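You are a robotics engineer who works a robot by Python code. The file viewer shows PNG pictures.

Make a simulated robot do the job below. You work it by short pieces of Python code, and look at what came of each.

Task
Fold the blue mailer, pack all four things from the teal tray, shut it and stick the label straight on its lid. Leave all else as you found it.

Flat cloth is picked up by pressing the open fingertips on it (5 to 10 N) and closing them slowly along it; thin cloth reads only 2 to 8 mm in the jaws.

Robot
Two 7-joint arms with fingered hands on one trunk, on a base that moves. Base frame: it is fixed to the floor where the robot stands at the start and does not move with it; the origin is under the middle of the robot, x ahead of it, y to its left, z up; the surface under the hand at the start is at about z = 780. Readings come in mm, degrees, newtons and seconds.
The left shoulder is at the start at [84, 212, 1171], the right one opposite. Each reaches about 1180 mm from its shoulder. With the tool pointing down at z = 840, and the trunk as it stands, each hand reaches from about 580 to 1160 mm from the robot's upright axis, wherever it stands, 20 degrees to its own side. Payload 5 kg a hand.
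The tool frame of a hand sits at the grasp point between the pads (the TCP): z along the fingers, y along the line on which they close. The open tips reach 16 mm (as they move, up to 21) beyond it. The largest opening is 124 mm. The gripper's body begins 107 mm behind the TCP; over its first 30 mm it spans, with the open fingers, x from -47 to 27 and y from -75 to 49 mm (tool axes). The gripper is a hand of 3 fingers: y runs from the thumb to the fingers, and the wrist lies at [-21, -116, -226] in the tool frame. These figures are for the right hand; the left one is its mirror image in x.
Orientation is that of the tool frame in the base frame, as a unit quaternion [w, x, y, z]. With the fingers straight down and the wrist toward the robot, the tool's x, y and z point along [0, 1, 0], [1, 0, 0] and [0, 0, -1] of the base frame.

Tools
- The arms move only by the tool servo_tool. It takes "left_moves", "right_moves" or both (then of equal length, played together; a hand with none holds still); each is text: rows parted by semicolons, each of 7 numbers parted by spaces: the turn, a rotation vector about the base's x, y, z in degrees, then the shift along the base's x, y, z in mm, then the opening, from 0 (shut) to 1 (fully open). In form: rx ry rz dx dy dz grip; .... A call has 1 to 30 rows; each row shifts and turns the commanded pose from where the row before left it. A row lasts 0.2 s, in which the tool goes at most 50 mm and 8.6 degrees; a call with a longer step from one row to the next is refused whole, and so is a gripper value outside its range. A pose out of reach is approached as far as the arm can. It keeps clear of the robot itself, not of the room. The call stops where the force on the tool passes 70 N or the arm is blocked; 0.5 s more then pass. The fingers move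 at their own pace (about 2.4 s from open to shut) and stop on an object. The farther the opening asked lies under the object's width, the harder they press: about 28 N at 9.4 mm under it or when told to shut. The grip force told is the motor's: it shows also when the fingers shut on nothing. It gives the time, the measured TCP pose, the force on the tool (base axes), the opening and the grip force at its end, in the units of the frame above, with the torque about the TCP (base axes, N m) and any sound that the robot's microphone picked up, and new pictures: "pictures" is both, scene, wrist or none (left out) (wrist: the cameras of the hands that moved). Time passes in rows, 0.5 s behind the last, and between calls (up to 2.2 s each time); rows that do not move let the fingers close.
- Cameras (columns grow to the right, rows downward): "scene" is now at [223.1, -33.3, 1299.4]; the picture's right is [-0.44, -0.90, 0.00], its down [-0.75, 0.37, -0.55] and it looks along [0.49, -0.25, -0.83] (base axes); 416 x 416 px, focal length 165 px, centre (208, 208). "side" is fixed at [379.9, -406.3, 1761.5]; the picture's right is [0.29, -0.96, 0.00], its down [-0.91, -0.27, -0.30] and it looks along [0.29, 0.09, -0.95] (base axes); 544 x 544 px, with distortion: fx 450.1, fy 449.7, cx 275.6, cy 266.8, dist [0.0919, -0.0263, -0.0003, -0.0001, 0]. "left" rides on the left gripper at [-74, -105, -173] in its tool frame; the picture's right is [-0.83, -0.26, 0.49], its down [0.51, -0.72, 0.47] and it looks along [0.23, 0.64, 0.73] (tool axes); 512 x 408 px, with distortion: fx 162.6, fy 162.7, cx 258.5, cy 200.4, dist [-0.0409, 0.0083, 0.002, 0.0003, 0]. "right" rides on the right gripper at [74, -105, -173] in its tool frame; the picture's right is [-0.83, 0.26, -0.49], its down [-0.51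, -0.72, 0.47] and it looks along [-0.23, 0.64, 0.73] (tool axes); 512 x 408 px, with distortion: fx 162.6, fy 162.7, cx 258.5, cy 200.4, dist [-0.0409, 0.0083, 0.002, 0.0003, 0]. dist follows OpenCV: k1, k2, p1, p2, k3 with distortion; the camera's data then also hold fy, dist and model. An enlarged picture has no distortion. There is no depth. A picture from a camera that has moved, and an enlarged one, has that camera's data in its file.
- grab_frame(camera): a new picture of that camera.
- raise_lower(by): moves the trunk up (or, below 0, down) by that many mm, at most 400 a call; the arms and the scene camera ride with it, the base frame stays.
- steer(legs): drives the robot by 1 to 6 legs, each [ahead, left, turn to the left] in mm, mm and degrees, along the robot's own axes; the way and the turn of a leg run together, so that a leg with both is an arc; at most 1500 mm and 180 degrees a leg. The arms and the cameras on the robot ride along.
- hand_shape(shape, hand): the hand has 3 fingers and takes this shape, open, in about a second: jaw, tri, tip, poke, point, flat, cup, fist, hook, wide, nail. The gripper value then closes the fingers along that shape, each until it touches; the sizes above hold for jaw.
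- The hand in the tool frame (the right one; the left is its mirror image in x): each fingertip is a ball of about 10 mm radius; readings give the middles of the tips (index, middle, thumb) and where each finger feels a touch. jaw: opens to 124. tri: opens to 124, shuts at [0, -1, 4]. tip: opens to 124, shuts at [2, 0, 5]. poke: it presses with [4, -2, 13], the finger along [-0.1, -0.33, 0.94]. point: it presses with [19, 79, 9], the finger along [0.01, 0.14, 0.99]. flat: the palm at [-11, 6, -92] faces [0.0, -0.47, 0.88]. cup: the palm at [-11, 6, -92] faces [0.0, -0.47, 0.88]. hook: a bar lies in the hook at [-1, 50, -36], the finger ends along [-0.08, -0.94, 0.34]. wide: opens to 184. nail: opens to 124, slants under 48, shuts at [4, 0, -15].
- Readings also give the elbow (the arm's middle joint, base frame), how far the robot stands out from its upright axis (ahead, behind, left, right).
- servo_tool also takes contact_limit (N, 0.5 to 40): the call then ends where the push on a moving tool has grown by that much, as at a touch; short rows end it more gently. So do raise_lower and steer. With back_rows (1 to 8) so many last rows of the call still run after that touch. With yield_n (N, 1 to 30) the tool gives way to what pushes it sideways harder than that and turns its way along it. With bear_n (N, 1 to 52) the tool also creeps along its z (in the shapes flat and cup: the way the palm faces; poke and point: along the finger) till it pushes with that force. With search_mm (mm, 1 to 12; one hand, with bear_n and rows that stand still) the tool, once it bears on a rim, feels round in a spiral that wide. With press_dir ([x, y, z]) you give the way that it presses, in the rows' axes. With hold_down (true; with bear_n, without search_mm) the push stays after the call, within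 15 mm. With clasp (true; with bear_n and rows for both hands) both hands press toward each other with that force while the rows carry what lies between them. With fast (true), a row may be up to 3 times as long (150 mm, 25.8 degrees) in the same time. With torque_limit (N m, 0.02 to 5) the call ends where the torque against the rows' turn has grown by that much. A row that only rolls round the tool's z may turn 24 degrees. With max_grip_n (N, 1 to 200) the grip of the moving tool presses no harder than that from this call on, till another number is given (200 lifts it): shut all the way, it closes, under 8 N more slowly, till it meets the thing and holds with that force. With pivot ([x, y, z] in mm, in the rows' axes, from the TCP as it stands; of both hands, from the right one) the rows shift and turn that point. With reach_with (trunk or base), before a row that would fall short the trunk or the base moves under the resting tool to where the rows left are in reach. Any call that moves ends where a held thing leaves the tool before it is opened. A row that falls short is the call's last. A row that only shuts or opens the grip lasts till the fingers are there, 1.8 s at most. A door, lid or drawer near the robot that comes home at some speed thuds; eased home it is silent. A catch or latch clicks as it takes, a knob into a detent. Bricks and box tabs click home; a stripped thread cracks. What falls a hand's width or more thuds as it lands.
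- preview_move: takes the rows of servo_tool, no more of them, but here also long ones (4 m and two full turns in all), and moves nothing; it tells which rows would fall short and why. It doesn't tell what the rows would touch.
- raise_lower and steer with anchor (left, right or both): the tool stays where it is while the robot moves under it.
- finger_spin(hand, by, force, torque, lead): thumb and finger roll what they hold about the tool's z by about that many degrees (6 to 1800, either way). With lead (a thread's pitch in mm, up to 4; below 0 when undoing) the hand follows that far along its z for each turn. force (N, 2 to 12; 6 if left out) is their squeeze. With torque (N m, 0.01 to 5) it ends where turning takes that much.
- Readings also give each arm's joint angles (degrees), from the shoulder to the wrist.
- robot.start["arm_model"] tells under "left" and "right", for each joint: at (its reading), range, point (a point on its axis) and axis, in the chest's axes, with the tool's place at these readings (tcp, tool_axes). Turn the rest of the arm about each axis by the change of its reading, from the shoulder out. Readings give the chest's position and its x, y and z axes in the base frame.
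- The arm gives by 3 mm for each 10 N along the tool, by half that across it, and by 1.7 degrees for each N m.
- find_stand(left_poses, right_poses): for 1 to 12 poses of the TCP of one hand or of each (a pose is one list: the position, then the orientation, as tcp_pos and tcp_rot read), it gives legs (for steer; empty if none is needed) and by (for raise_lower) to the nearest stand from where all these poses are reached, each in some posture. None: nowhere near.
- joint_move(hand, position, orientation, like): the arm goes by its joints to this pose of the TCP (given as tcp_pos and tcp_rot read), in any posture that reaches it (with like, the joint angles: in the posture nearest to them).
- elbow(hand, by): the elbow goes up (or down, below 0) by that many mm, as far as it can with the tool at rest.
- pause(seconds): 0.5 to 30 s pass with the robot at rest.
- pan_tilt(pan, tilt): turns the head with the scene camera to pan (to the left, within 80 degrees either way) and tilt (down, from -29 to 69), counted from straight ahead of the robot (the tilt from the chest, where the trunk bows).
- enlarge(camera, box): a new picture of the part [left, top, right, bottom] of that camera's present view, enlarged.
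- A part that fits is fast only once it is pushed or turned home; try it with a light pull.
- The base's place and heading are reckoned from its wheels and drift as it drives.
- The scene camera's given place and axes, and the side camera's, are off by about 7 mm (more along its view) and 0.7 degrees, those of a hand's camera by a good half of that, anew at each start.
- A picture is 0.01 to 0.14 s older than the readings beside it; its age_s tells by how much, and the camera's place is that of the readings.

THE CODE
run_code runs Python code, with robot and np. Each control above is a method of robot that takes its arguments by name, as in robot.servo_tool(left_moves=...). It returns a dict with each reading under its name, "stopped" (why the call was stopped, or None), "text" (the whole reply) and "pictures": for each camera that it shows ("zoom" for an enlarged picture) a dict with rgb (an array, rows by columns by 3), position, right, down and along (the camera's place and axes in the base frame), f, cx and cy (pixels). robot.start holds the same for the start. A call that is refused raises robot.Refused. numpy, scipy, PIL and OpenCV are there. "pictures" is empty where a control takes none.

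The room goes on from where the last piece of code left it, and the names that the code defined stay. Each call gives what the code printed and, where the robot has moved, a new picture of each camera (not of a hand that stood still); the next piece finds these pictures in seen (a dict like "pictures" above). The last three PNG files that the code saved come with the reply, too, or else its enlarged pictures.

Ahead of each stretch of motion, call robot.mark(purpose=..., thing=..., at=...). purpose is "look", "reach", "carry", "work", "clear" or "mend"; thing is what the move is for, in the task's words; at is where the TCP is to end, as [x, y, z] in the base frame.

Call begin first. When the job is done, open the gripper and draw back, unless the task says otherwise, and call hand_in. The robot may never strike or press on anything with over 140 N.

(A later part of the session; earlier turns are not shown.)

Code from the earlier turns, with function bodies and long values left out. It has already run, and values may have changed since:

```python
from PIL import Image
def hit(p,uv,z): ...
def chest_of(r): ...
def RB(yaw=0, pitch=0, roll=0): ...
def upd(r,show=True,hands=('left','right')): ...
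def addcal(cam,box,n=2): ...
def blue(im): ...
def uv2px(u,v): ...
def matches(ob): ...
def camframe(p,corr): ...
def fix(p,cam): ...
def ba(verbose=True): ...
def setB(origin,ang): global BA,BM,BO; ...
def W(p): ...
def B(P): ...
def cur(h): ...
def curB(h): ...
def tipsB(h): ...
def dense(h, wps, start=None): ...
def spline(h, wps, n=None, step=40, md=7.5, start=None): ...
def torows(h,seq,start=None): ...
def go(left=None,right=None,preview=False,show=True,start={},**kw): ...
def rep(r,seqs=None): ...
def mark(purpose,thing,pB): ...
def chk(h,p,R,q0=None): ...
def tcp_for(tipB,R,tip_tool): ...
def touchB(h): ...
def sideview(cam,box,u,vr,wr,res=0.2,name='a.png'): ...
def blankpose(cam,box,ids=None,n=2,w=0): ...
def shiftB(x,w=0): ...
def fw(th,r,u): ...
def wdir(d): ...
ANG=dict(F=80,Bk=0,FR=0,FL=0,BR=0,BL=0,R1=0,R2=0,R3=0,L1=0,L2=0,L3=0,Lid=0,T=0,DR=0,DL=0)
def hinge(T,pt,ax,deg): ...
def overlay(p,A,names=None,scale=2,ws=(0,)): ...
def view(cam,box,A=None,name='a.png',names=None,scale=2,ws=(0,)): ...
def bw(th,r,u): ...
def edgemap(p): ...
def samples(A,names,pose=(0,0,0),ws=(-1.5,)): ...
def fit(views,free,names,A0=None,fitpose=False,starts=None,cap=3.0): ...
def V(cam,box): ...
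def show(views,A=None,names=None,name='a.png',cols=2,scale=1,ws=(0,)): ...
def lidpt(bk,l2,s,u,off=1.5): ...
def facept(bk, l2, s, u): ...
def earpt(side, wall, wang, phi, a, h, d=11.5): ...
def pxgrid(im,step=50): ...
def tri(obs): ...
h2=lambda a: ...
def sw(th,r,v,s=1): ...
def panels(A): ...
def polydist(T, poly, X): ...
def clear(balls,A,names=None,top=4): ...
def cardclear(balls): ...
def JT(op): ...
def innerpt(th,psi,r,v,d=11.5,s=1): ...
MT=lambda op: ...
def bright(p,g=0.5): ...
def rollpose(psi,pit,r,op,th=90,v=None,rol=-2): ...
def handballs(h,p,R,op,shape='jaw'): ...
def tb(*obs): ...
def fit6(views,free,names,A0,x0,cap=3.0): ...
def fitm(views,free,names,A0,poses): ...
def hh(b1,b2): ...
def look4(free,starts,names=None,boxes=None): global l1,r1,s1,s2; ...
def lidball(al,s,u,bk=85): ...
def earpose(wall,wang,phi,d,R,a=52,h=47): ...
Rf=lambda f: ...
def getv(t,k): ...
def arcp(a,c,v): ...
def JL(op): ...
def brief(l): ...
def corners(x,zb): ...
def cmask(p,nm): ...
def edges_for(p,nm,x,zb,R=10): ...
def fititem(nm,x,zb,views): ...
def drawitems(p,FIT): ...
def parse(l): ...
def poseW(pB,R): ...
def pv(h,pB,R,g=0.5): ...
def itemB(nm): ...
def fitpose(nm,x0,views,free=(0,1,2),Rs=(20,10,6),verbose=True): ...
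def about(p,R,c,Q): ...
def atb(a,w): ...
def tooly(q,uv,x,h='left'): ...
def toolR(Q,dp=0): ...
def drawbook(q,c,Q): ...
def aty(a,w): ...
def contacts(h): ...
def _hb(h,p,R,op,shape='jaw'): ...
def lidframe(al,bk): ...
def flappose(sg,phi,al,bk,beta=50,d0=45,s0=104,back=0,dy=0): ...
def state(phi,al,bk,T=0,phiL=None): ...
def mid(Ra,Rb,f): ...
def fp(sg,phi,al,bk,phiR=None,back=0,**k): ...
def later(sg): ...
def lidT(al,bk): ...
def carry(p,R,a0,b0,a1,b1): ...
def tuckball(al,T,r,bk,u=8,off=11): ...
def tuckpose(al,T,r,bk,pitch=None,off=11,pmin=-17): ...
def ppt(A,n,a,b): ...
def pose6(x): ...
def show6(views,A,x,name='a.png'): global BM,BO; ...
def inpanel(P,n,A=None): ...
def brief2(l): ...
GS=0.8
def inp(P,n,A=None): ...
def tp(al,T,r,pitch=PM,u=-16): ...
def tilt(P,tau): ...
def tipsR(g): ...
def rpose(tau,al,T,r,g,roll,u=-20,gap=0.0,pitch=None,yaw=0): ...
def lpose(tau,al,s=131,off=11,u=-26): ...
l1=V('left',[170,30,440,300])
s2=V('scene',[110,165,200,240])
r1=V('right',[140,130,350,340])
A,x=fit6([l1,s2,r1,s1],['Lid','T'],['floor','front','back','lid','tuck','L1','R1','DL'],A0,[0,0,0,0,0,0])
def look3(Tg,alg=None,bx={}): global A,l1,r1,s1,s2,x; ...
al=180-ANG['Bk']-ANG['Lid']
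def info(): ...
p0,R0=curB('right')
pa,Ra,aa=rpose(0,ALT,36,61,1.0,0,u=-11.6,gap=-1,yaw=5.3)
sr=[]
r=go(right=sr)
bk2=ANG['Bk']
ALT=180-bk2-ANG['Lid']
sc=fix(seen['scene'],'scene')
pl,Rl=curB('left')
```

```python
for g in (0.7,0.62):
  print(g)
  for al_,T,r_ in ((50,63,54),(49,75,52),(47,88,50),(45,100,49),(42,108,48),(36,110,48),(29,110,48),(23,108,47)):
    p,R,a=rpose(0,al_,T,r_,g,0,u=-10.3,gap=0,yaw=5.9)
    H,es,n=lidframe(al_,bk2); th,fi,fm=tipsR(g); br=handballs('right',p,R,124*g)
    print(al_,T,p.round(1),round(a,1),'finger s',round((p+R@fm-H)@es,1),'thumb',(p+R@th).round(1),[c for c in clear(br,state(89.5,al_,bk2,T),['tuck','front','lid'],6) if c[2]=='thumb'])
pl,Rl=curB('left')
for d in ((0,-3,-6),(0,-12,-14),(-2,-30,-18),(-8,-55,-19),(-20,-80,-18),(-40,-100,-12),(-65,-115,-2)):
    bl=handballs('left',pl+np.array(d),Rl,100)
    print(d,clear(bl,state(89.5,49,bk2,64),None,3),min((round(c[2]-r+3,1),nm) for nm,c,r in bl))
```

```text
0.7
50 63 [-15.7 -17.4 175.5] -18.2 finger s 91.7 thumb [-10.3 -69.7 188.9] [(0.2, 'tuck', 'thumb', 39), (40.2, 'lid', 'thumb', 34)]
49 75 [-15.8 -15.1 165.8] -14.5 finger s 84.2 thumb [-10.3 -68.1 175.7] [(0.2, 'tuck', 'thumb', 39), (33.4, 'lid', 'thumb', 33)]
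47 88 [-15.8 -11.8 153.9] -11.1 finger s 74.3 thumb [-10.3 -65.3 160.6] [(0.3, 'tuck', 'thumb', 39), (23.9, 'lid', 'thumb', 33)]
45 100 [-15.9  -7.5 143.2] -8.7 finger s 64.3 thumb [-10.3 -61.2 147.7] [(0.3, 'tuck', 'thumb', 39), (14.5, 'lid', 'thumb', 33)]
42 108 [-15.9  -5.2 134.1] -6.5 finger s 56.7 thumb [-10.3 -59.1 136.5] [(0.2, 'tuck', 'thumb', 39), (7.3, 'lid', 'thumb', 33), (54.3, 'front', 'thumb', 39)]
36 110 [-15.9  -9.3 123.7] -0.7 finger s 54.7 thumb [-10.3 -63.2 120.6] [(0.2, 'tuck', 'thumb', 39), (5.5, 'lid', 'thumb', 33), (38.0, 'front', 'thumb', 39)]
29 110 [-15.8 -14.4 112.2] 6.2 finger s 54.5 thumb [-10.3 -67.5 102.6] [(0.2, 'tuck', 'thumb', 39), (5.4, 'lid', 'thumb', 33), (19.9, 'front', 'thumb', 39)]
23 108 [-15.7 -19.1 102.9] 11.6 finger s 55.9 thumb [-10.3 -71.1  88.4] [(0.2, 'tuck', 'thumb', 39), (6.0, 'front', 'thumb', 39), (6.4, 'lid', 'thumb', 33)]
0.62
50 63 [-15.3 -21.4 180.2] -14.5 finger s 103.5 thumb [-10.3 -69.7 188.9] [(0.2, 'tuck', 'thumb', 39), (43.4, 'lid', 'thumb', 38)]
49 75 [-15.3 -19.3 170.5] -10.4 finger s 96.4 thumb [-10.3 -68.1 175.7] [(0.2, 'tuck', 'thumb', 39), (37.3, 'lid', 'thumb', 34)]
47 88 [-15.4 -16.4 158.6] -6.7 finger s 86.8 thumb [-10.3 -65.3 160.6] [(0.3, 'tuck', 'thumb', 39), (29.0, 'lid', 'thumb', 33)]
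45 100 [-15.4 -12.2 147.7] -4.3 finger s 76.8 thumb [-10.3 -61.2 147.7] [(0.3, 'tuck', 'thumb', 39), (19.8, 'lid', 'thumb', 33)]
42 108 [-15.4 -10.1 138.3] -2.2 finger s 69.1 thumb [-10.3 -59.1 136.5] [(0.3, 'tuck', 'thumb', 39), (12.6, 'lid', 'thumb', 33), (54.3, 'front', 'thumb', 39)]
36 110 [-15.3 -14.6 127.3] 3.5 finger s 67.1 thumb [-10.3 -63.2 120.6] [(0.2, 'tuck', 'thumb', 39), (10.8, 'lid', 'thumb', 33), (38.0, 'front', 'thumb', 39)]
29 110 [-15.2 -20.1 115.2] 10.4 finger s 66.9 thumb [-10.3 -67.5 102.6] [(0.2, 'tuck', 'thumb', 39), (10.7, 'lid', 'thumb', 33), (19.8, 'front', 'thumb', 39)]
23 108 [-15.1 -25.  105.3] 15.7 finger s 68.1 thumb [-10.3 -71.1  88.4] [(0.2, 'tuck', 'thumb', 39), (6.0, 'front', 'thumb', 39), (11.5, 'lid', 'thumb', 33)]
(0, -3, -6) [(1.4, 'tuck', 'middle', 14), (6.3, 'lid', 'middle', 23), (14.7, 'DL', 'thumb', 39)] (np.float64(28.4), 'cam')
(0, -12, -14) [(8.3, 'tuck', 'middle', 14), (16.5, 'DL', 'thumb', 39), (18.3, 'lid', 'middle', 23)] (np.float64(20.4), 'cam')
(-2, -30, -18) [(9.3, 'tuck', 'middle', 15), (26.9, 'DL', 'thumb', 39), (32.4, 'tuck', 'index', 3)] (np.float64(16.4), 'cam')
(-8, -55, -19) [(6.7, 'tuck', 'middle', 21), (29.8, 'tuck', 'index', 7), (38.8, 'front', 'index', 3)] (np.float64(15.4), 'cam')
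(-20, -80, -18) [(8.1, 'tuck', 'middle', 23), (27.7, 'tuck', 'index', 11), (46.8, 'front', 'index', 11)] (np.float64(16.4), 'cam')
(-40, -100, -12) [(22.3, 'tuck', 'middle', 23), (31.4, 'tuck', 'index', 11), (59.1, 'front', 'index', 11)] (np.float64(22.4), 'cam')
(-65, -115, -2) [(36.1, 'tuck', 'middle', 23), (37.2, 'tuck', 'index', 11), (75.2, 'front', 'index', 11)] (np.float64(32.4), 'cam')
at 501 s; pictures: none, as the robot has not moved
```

```python
p0,R0=curB('right'); th0=tipsB('right')[2]; pl,Rl=curB('left')
a0=np.degrees(np.arcsin(R0[2,1])); print(a0,th0)
N=10; sr=[]
for i in range(N):
    f=min(1,(i+1)/8); g=1-0.3*f
    p,R,a=rpose(0,50.3,62.5,55,g,0,u=-10,gap=0,yaw=5.9)
    if i==0: print(a)
    th=tipsR(g)[0]+np.array([0.8,1.5,-0.8])*(1-f)
    sr.append((th0-R@th,R,g))
way=[np.array(d,float) for d in ((0,0,0),(0,-1,-2),(0,-5,-8),(0,-14,-15),(-2,-32,-19),(-8,-56,-20),(-20,-80,-18),(-38,-99,-13),(-56,-111,-6),(-65,-115,-2))]
sl=[(pl+d,Rl,GS) for d in way]
go(left=sl,right=sr,preview=True)
mark('clear','mailer lid',sl[-1][0])
r=go(left=sl,right=sr)
look3(62,bx=dict(left=[190,60,420,260]))
```

```text
-27.210834826481484 [ -9.66452108 -70.63540169 190.97240943]
-25.463167213074005
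10 rows; every row is in reach
left fingertips at the last pose, as now bent (base frame): [[586.0, -52.0, 933.0], [582.0, -50.0, 957.0], [641.0, 55.0, 940.0]]
right fingertips at the last pose, as now bent (base frame): [[682.0, -198.0, 931.0], [674.0, -222.0, 930.0], [571.0, -133.0, 978.0]]
t 506.3 stopped: None
  | right_touch: [-, -, [-0.5, -52.4, 13.6]]
  | left joints allow a turn about the tool's z of: [200.0, -180.0]
  | right joints allow a turn about the tool's z of: [100.0, -240.0]
left tcpB [-137.3 -145.5  157.1] err [0.8 0.9 2. ] 0.5deg F [-0.1  0.3 -0.4] T [-0.02 -0.03  0.  ] open 100.0 gf 0.0
   tips [[-81.3, -127.1, 150.9], [-79.8, -131.9, 174.4], [-198.1, -153.6, 157.4]] tool [[-8.0, 58.4, 5.9], [16.0, 59.2, 5.2], [0.2, -61.2, 3.9]]
   q [10.5, 46.7, -26.1, 113.2, -11.9, 22.2, -45.9] elbowB [-258. -823.  214.]
right tcpB [-16.4 -21.1 175.7] err [-1.3 -2.7 -2. ] 0.3deg F [ 0.7 -1.1  2.3] T [-0.13  0.01  0.01] open 94.7 gf 8.1
   tips [[-28.5, 23.9, 154.8], [-6.3, 28.0, 154.6], [-10.8, -75.8, 188.1]] tool [[7.7, 50.2, 5.6], [-14.8, 52.1, 5.2], [-0.2, -56.1, 5.3]]
   q [79.2, 29.3, -71.8, 104.5, 49.1, -98.8, 86.1] elbowB [450. -51. 366.]
[ 1.6 -1.3  1.   0.5  0.   0.9] {'Lid': np.float64(45.8), 'T': np.float64(58.2)} 1.11
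alpha 47.54377226511809
at 507 s; pictures: scene, right, left, side, a.png
```

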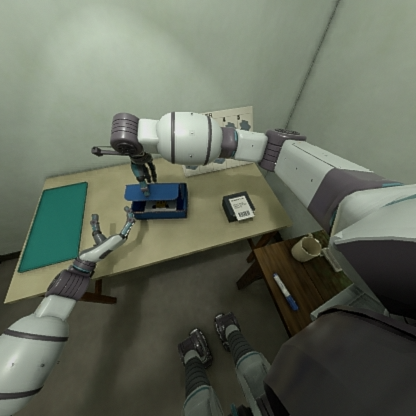

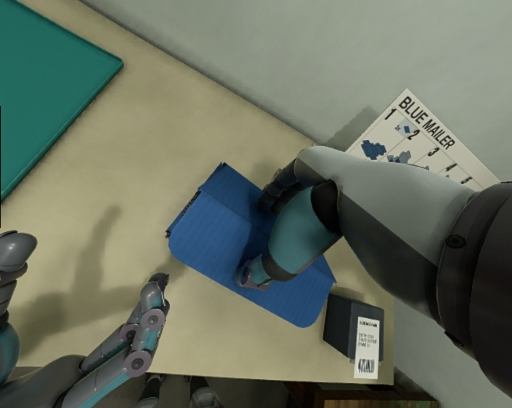

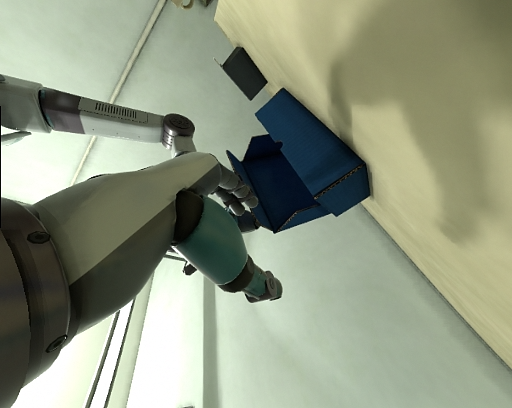

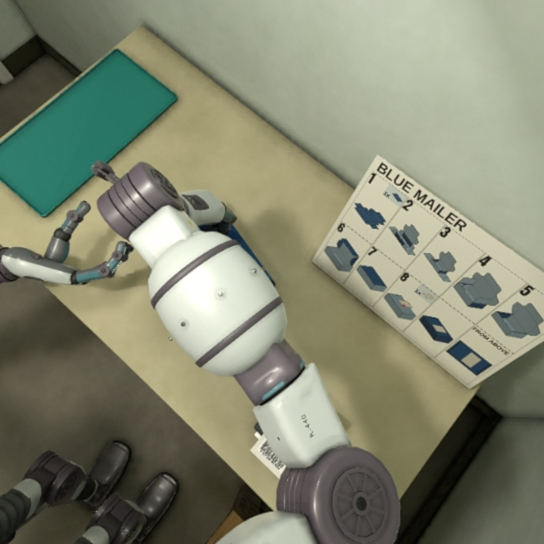

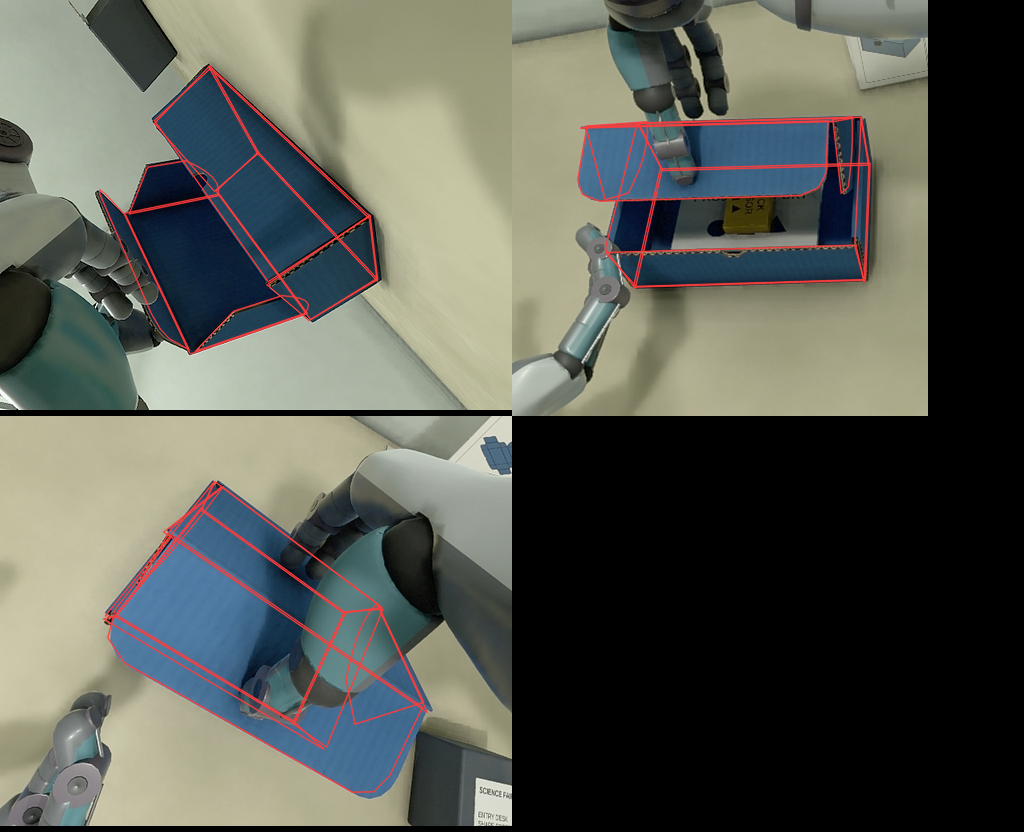

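```python
fitm([l1,s2,r1],['Lid','T','Bk'],['floor','front','back','lid','tuck','L1','R1','DL'],A,[(0,0,0),(1.6,-1.3,0.9)])
info(); bk2=ANG['Bk']; ALT=180-bk2-ANG['Lid']; print(ALT,bk2)
p0,R0=curB('right'); th0=tipsB('right')[2]
yaw0=np.degrees(np.arctan2(-R0[1,0],-R0[0,0])); print('yaw',yaw0, th0)
for al_,T,r_ in ((ALT,ANG['T'],57),(46.5,70,54),(45,85,51),(43,98,49),(41,108,48)):
    p,R,a=rpose(0,al_,T,r_,0.7,0,u=th0[0],gap=-1.5,yaw=yaw0)
    print(round(al_,1),round(T,1),p.round(1),round(a,1),(p+R@tipsR(0.7)[0]).round(1))
print(p0.round(1),np.degrees(np.arcsin(R0[2,1])))
```

```text
fit {'Lid': 48.2, 'T': 54.9, 'Bk': 85.2} [ 1.01 -1.66  1.  ] cost 1.16
 [ 630.7 -195.8  782.3] -38.64
left [-140.8 -141.4  157.1] [[0.021, 0.984, -0.175], [-0.176, 0.176, 0.968], [0.984, 0.01, 0.177]]
   u -84.5 s 197.1 n 99.1
   u -83.1 s 217.5 n 86.5
   u -201.7 s 218.6 n 112.5
Traceback (most recent call last):
  File "code230", line 2, in <module>
    info(); bk2=ANG['Bk']; ALT=180-bk2-ANG['Lid']; print(ALT,bk2)
    ~~~~^^
  File "code224", line 9, in info
    for t in touchB(h):
             ~~~~~~^^^
TypeError: 'NoneType' object is not iterable
at 507 s; pictures: none, as the robot has not moved
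```

```python
def info(hs=('right',)):
    al=180-ANG['Bk']-ANG['Lid']; H,es,n=lidframe(al,ANG['Bk'])
    for h in hs:
        p,R=curB(h); print(h,p.round(1),R.round(3).tolist())
        for t in tipsB(h): print('   u %.1f s %.1f n %.1f'%(t[0],(t-H)@es,(t-H)@n))
        for t in (touchB(h) or []):
            s,nn=(t-H)@es,(t-H)@n
            print('  touch u %.1f s %.1f n %.1f'%(t[0],s,nn),('r %.1f T %.1f'%(np.hypot(s-149.5,nn),np.degrees(np.arctan2(nn,s-149.5))) if s>150 or nn>10 else ''))
info(); bk2=ANG['Bk']; ALT=180-bk2-ANG['Lid']; print(ALT,bk2)
p0,R0=curB('right'); th0=tipsB('right')[2]
yaw0=np.degrees(np.arctan2(-R0[1,0],-R0[0,0])); print('yaw',yaw0, th0)
for al_,T,r_ in ((ALT,ANG['T'],57),(46,70,54),(44.5,85,51),(43,98,49),(41,108,48)):
    p,R,a=rpose(0,al_,T,r_,0.7,0,u=th0[0],gap=-1.5,yaw=yaw0)
    print(round(al_,1),round(T,1),p.round(1),round(a,1),(p+R@tipsR(0.7)[0]).round(1))
print(p0.round(1),np.degrees(np.arcsin(R0[2,1])))
show([bright(p,0.7) for p in (l1,s2,r1)],names=['floor','front','back','lid','tuck','L1','R1','DL','DR'])
```

```text
right [-17.7 -19.1 175.7] [[-0.997, -0.076, 0.025], [-0.08, 0.947, -0.31], [-0.0, -0.311, -0.95]]
   u -29.0 s 96.8 n -12.6
   u -6.8 s 94.1 n -15.2
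   u -13.1 s 189.8 n 37.1
  touch u -12.9 s 182.5 n 42.6 r 53.9 T 52.2
46.61374277308871 85.2239882017763
yaw 4.573986033794619 [-13.12239481 -73.89429642 188.1281563 ]
46.6 54.9 [-17.3 -24.7 174.1] -17.7 [-13.1 -77.2 187. ]
46 70 [-17.4 -20.8 162.8] -12.9 [-13.1 -74.2 171.3]
44.5 85 [-17.4 -15.2 150.3] -9.6 [-13.1 -69.  155.7]
43 98 [-17.4  -9.  140. ] -8.0 [-13.1 -62.9 143.8]
41 108 [-17.4  -4.2 131.3] -6.7 [-13.1 -58.2 133.9]
[-17.7 -19.1 175.7] -18.124327510698308
at 507 s; pictures: a.png
```

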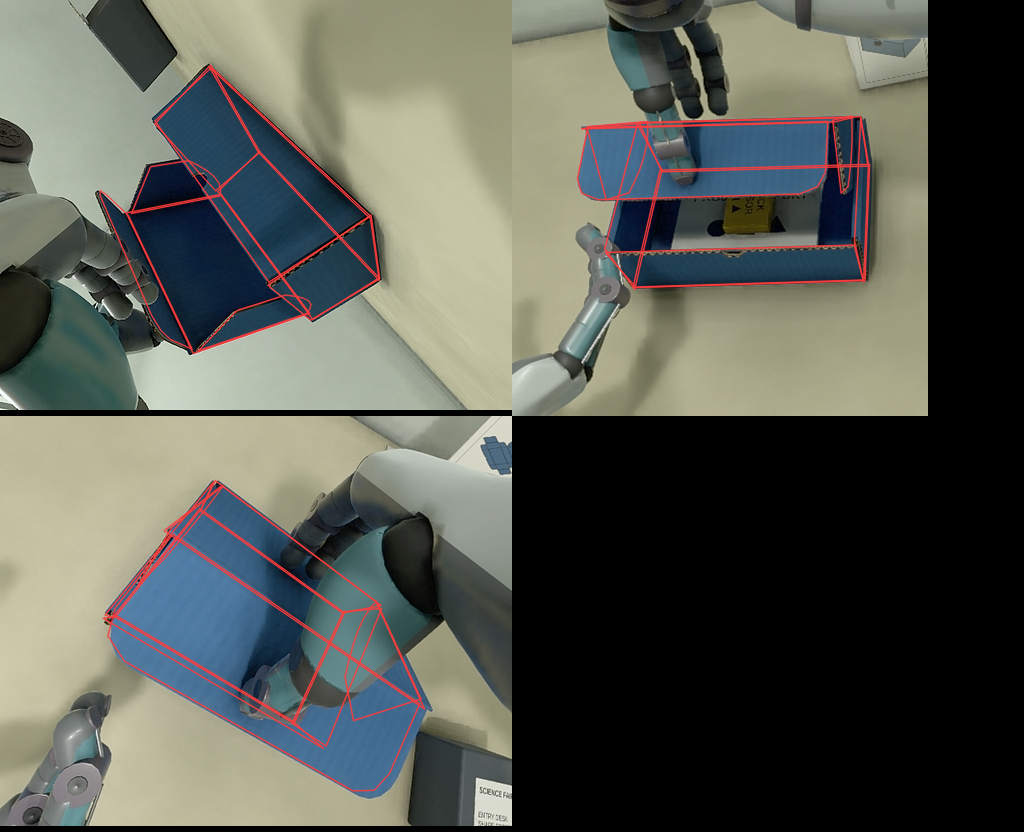

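```python
from scipy.interpolate import PchipInterpolator
key=np.array([(46.6,55,54),(46,70,51),(45,85,48.5),(43.5,98,46.5),(41.5,109,45.5)],float)
ip=PchipInterpolator(key[:,1],key); sr=[]
Ts=np.linspace(55,109,13)[1:]
for i,T in enumerate(Ts):
    al_,T,r_=ip(T); f=min(1,(i+1)/4)
    p,R,a=rpose(0,al_,T,r_,0.7,0,u=th0[0],gap=1.0-2.0*f,yaw=yaw0*(1-0.5*(i+1)/12))
    sr.append((p+np.array([0,2.0,0]),R,0.7))
print([s[0].round(1).tolist() for s in sr])
go(right=sr,preview=True)
mark('work','mailer tuck flap',sr[-1][0])
r=go(right=sr)
look3(105,41.5,bx=dict(left=[190,60,420,260]))
```

```text
[[-17.2, -18.9, 171.0], [-17.0, -17.9, 167.5], [-16.8, -16.6, 163.9], [-16.7, -15.3, 160.4], [-16.5, -13.7, 157.0], [-16.3, -12.0, 153.7], [-16.2, -10.1, 150.3], [-16.0, -8.2, 146.8], [-15.8, -6.1, 143.3], [-15.6, -4.1, 139.8], [-15.5, -2.1, 136.1], [-15.3, -0.0, 132.4]]
12 rows; every row is in reach
right fingertips at the last pose, as now bent (base frame): [[683.0, -207.0, 901.0], [671.0, -227.0, 901.0], [596.0, -153.0, 918.0]]
t 509.5 stopped: None
  | right_touch: [-, [-10.3, 48.8, 16.0], [0.2, -51.0, 10.8]]
  | right joints allow a turn about the tool's z of: [90.0, -250.0]
right tcpB [-14.6   1.3 131.6] err [ 0.7  1.3 -0.8] 0.1deg F [ 0.1 -1.9  3.2] T [-0.03 -0.01  0.02] open 84.4 gf 0.9
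   tips [[-24.5, 50.6, 118.9], [-1.5, 50.2, 120.6], [-12.0, -54.2, 137.1]] tool [[8.0, 51.0, 5.1], [-15.0, 49.4, 3.7], [-0.4, -55.8, 2.9]]
   q [77.5, 29.8, -76.6, 105.2, 37.2, -95.8, 90.9] elbowB [453. -65. 352.]
[  0.2 -12.9   1.   -6.2   0.9  -0.3] {'Lid': np.float64(61.1), 'T': np.float64(86.3)} 1.48
alpha 33.65562295717666
at 509 s; pictures: scene, right, side, a.png
```

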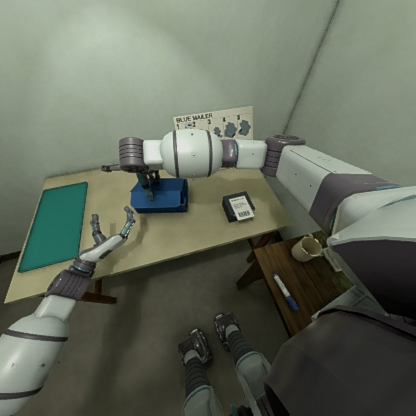

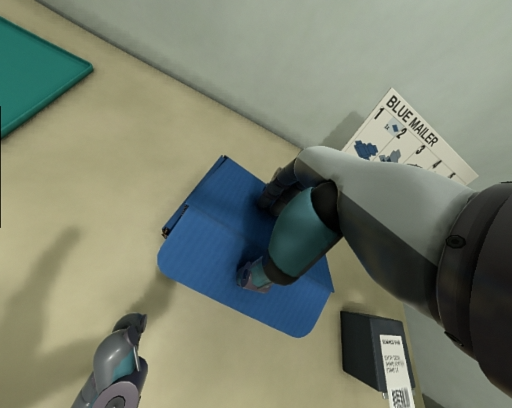

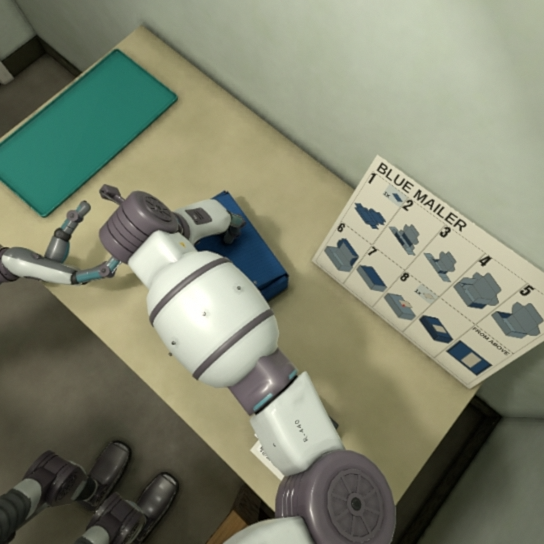

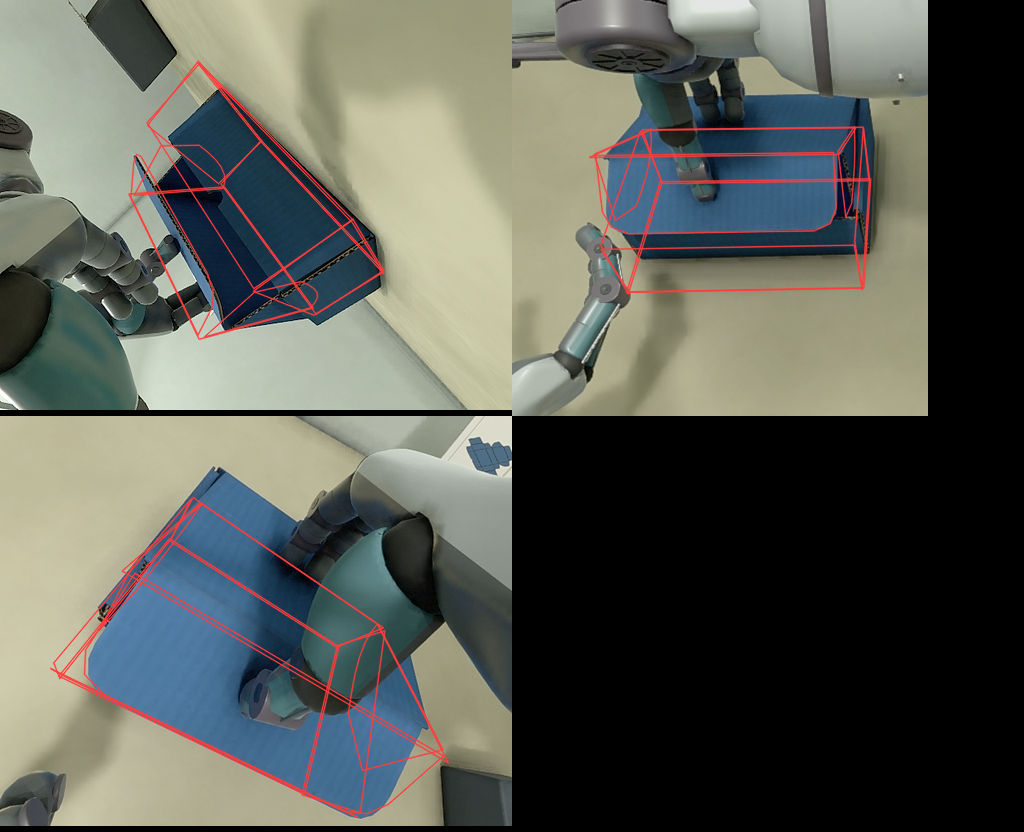

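```python
s1=V('side',[160,170,310,320])
A0=dict(ANG,Bk=87,Lid=180-87-23,T=52)
fitm([l1,s2,r1,s1],['Lid','T'],['floor','front','back','lid','tuck','L1','R1'],A0,[(0,25,0),(0,32,1),(0,38,0),(3,30,2)])
info(); print(180-ANG['Bk']-ANG['Lid'])
show([bright(p,0.7) for p in (l1,s2,r1,s1)],names=['floor','front','back','lid','tuck','L1','R1','DL','DR'])
```

```text
fit {'Lid': 68.1, 'T': 47.0} [ 0.92  3.16 -1.44] cost 1.36
 [ 657.6 -218.4  782.3] -39.08
right [-15.2 -34.  131.6] [[-0.999, -0.047, 0.007], [-0.048, 0.988, -0.15], [-0.0, -0.15, -0.989]]
   u -25.5 s 77.8 n -11.3
   u -2.5 s 78.8 n -12.7
   u -12.1 s 180.5 n 16.3
  touch u -7.1 s 76.1 n -0.6 
  touch u -12.9 s 173.7 n 22.5 r 33.1 T 42.9
24.897870138891918
at 509 s; pictures: a.png
```

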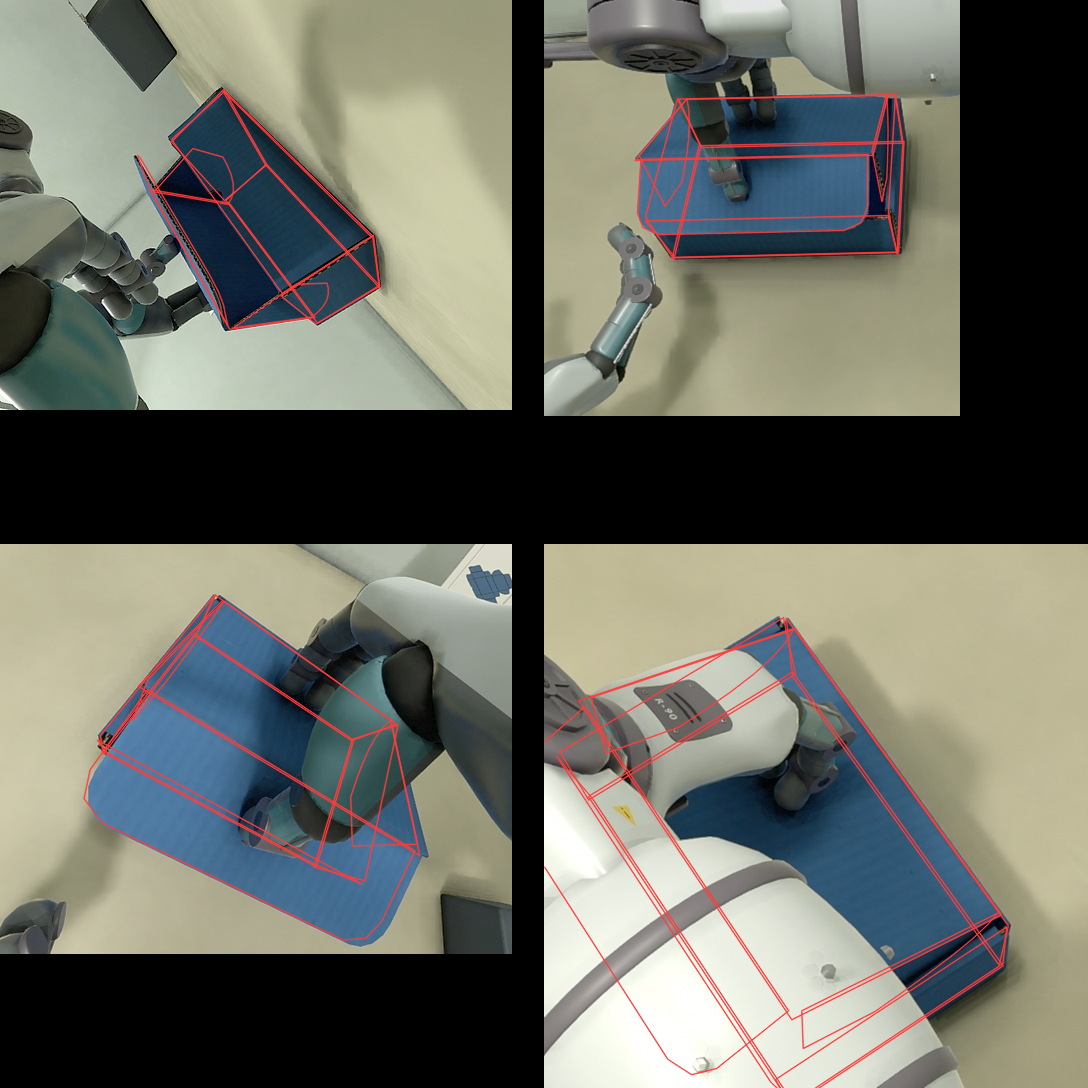

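```python
bk2=ANG['Bk']
p0,R0=curB('right'); tp=tipsB('right'); f0=(tp[0]+tp[1])/2; print(f0)
def rback(fv,fw,a,g,yaw=0,u=-14):
    th,fi,fm=tipsR(g); R=RB(yaw,a,0); return np.array([u,fv,fw])-R@((fi+fm)/2),R,g
key=np.array([(f0[1],f0[2],-8.6,0.7,2.7),(22,128,-17,0.76,2.3),(40,132,-28,0.85,1.7),(66,123,-39,0.93,1.0),(91,102,-47,1.0,0.4),(99,74,-51,1.0,0),(93.5,46,-53,1.0,0)])
tt=np.array([0,2,4,6,8,10,12.]); ip=PchipInterpolator(tt,key)
sr=[rback(*ip(t),u=f0[0]) for t in range(1,13)]
for p,R,g in sr:
    br=handballs('right',p,R,124*g); print(p.round(0),round(g,2),clear(br,state(89.5,36,bk2,42),['lid','tuck','back'],2))
go(right=sr,preview=True)
print('wrist',W(sr[-1][0]+sr[-1][1]@np.array([-21,-116,-226])).round(0))
```

```text
[-14.00072538  15.1001159  119.74283844]
[-15. -35. 141.] 0.73 [(-9.9, 'tuck', 'thumb', 38), (-9.5, 'lid', 'index', 11)]
[-15. -31. 149.] 0.76 [(-7.3, 'tuck', 'thumb', 39), (-4.0, 'lid', 'index', 11)]
[-15. -23. 157.] 0.8 [(2.6, 'lid', 'index', 11), (3.1, 'lid', 'middle', 23)]
[-15. -13. 165.] 0.85 [(9.7, 'lid', 'index', 11), (10.1, 'lid', 'middle', 23)]
[-16.   1. 169.] 0.89 [(14.7, 'lid', 'index', 11), (15.0, 'lid', 'middle', 23)]
[-16.  17. 169.] 0.93 [(17.7, 'lid', 'index', 11), (17.9, 'lid', 'middle', 23)]
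[-16.  33. 165.] 0.97 [(18.6, 'lid', 'index', 11), (18.8, 'lid', 'middle', 23)]
[-17.  46. 157.] 1.0 [(15.3, 'lid', 'index', 11), (15.4, 'lid', 'middle', 23)]
[-17.  53. 146.] 1.0 [(8.5, 'back', 'index', 11), (8.5, 'lid', 'index', 11)]
[-17.  58. 132.] 1.0 [(7.2, 'back', 'index', 11), (7.2, 'back', 'middle', 23)]
[-17.  58. 119.] 1.0 [(6.7, 'back', 'index', 11), (6.7, 'back', 'middle', 23)]
[-17.  54. 106.] 1.0 [(3.1, 'back', 'index', 11), (3.1, 'back', 'middle', 23)]
12 rows; every row is in reach
right fingertips at the last pose, as now bent (base frame): [[736.0, -250.0, 844.0], [721.0, -268.0, 845.0], [682.0, -217.0, 931.0]]
wrist [ 783. -326. 1117.]
at 509 s; pictures: scene, side
```

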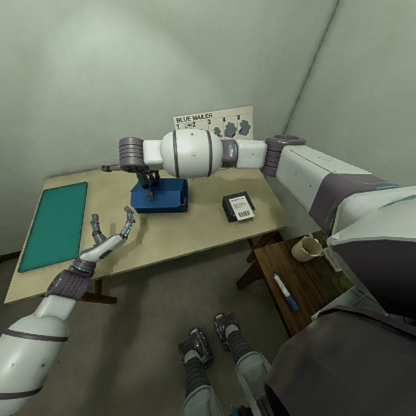

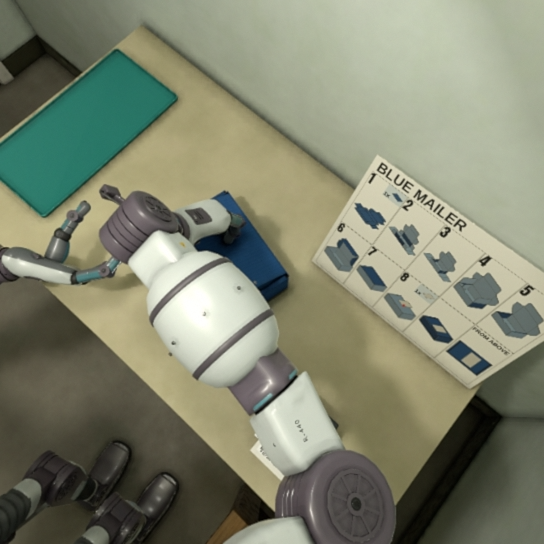

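```python
sd=fix(seen['side'],'side')
for nm,px in (('far-left corner',(140,25)),('far edge',(205,92)),('far-right',(477,392)),('card foot L',(314,261)),('card foot R',(469,387))):
    print(nm,B(hit(sd,px,779.3)).round(0))
sc=fix(seen['scene'],'scene')
print('card top L',B(tri([sd,sc],[(377,154),(173,117)])[0] if isinstance(tri([sd,sc],[(377,154),(173,117)]),tuple) else tri([sd,sc],[(377,154),(173,117)])).round(0))
print([ (nm,c.round(0).tolist(),r) for nm,c,r in handballs('right',*sr[-1][:2],124) if c[1]+r>170])
```

```text
far-left corner [-689.  166.   -3.]
far edge [-421.  199.   -3.]
far-right [523. 272.  -3.]
card foot L [105. 163.  -3.]
card foot R [507. 265.  -3.]
Traceback (most recent call last):
  File "code235", line 5, in <module>
    print('card top L',B(tri([sd,sc],[(377,154),(173,117)])[0] if isinstance(tri([sd,sc],[(377,154),(173,117)]),tuple) else tri([sd,sc],[(377,154),(173,117)])).round(0))
                                                                             ~~~^^^^^^^^^^^^^^^^^^^^^^^^^^^^^^^
TypeError: tri() takes 1 positional argument but 2 were given
at 509 s; pictures: none, as the robot has not moved
```

```python
try: print('card top L',B(tri([(sd,(377,154)),(sc,(173,117))])[0] if isinstance(tri([(sd,(377,154)),(sc,(173,117))]),tuple) else tri([(sd,(377,154)),(sc,(173,117))])).round(0))
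except Exception as e: print(e)
for px in ((490,410),(540,450),(480,420),(535,462)):
    print(px,B(hit(sd,px,0)).round(0),B(hit(sd,px,80)).round(0))
for px in ((0,258),(20,252)):
    print('sc',px,B(hit(sc,px,0)).round(0),B(hit(sc,px,80)).round(0))
print([ (nm,c.round(0).tolist(),r) for nm,c,r in handballs('right',*sr[-1][:2],124) if c[1]+r>160])
Image.fromarray(np.asarray(V('side',[400,330,544,474])['rgb'])).save('a.png')
```

```text
card top L [ 66. 301. 266.]
(490, 410) [ 756.  560. -782.] [ 736.  530. -702.]
(540, 450) [ 947.  610. -782.] [ 918.  578. -702.]
(480, 420) [ 762.  507. -782.] [ 741.  479. -702.]
(535, 462) [ 965.  568. -782.] [ 936.  538. -702.]
sc (0, 258) [-1625.   -25.  -782.] [-1525.   -52.  -702.]
sc (20, 252) [-1479.    25.  -782.] [-1388.    -4.  -702.]
[('index', [-27.0, 152.0, 129.0], np.float64(13.0)), ('middle', [-2.0, 153.0, 128.0], np.float64(13.0)), ('palm', [-2.0, 153.0, 150.0], np.float64(22.0)), ('palm', [-1.0, 151.0, 171.0], np.float64(23.0)), ('palm', [-0.0, 148.0, 192.0], np.float64(24.0)), ('palm', [0.0, 145.0, 214.0], np.float64(25.0)), ('palm', [1.0, 142.0, 235.0], np.float64(26.0)), ('palm', [-25.0, 153.0, 150.0], np.float64(22.0)), ('palm', [-24.0, 151.0, 171.0], np.float64(23.0)), ('palm', [-23.0, 148.0, 192.0], np.float64(24.0)), ('palm', [-23.0, 145.0, 214.0], np.float64(25.0)), ('palm', [-22.0, 142.0, 235.0], np.float64(26.0)), ('wrist', [-5.0, 153.0, 258.0], np.float64(38.0)), ('wrist', [-0.0, 159.0, 296.0], np.float64(45.0)), ('wrist', [4.0, 165.0, 334.0], np.float64(52.0))]
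at 509 s; pictures: a.png
```

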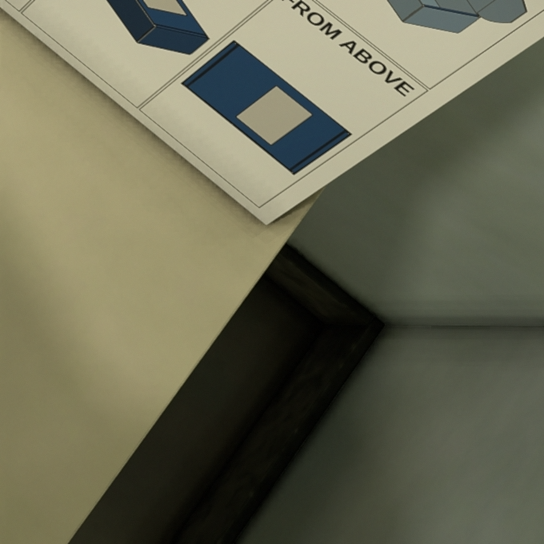

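```python
mark('mend','mailer',sr[-1][0])
r=go(right=sr)
look3(42,35,bx=dict(left=[190,60,420,260],scene=[115,160,205,235],right=[130,130,350,350]))
```

```text
t 512.4 stopped: None
  | right_touch: [-, -, [0.2, -72.0, 10.2]]
  | right joints allow a turn about the tool's z of: [50.0, -90.0]
right tcpB [-15.8  54.2 103.9] err [ 1.1 -0.1 -1.8] 0.2deg F [0.2 0.9 1.6] T [-0.15 -0.02  0.  ] open 122.2 gf 0.0
   tips [[-25.1, 94.0, 44.8], [-0.3, 94.0, 43.2], [-15.4, 8.6, 162.2]] tool [[9.1, 71.2, 3.6], [-15.7, 72.4, 4.6], [-0.1, -74.0, 1.5]]
   q [79.7, 18.6, -64.4, 56.6, 73.9, -97.7, 57.8] elbowB [ 356. -101.  360.]
[ 1.9 -0.7  1.5 -0.1 -0.4 -0.3] {'Lid': np.float64(46.8), 'T': np.float64(68.0)} 1.15
alpha 46.16399263075573
at 512 s; pictures: scene, right, side, a.png
```

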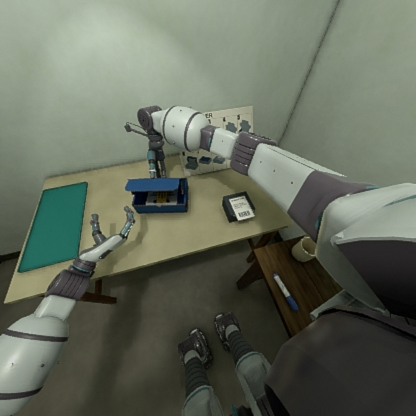

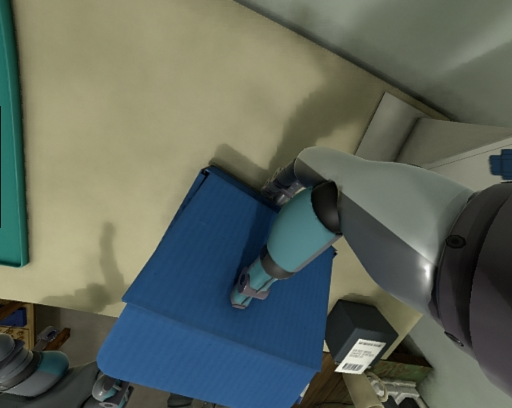

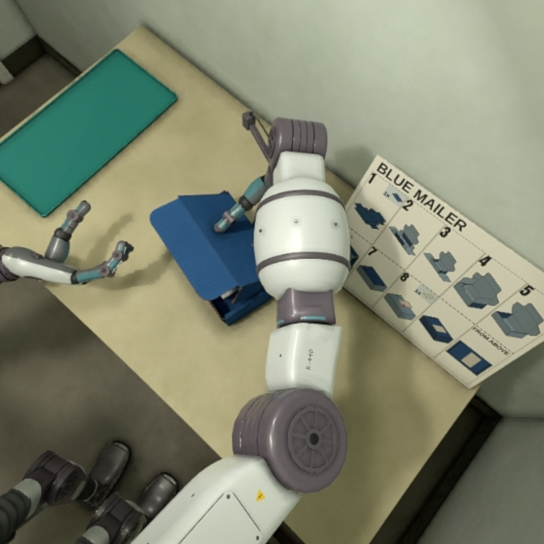

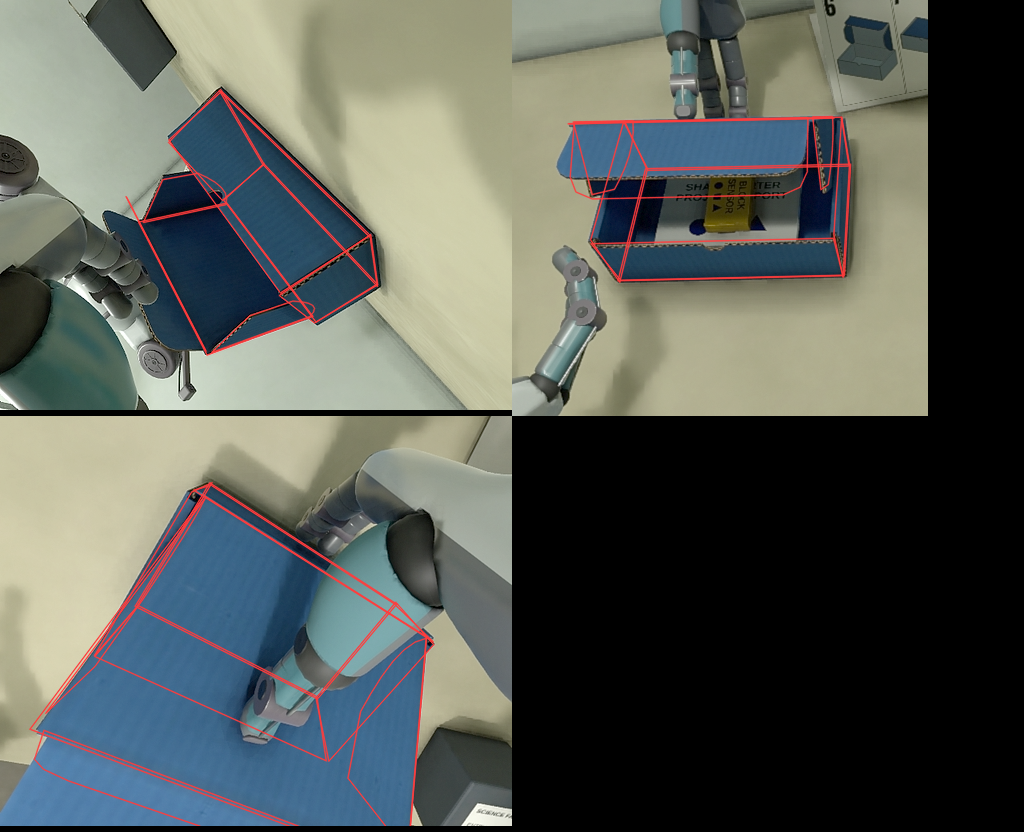

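```python
s1=V('side',[135,175,295,335]); r1=V('right',[85,150,345,408])
best=None
fitm([l1,s2,r1,s1],['Lid','T','Bk'],['floor','front','back','lid','tuck','L1','R1','DL'],dict(ANG,Lid=180-87-45,T=38,Bk=87),[(0,0,0),(1.9,-0.7,-0.3)])
info(); print(180-ANG['Bk']-ANG['Lid'])
show([bright(p,0.7) for p in (l1,s2,r1,s1)],names=['floor','front','back','lid','tuck','L1','R1','DL','DR'])
```

```text
fit {'Lid': 48.9, 'T': 33.9, 'Bk': 86.3} [ 0.54 -0.6   0.07] cost 1.21
 [ 656.8 -218.4  782.3] -39.01
right [-16.2  54.8 103.9] [[-1.0, -0.002, -0.0], [-0.001, 0.6, -0.8], [0.002, -0.8, -0.6]]
   u -25.5 s -30.8 n 13.1
   u -0.7 s -31.9 n 14.3
   u -16.0 s 112.5 n -10.1
  touch u -16.3 s 111.8 n -1.2 
44.76787486868333
at 512 s; pictures: a.png
```

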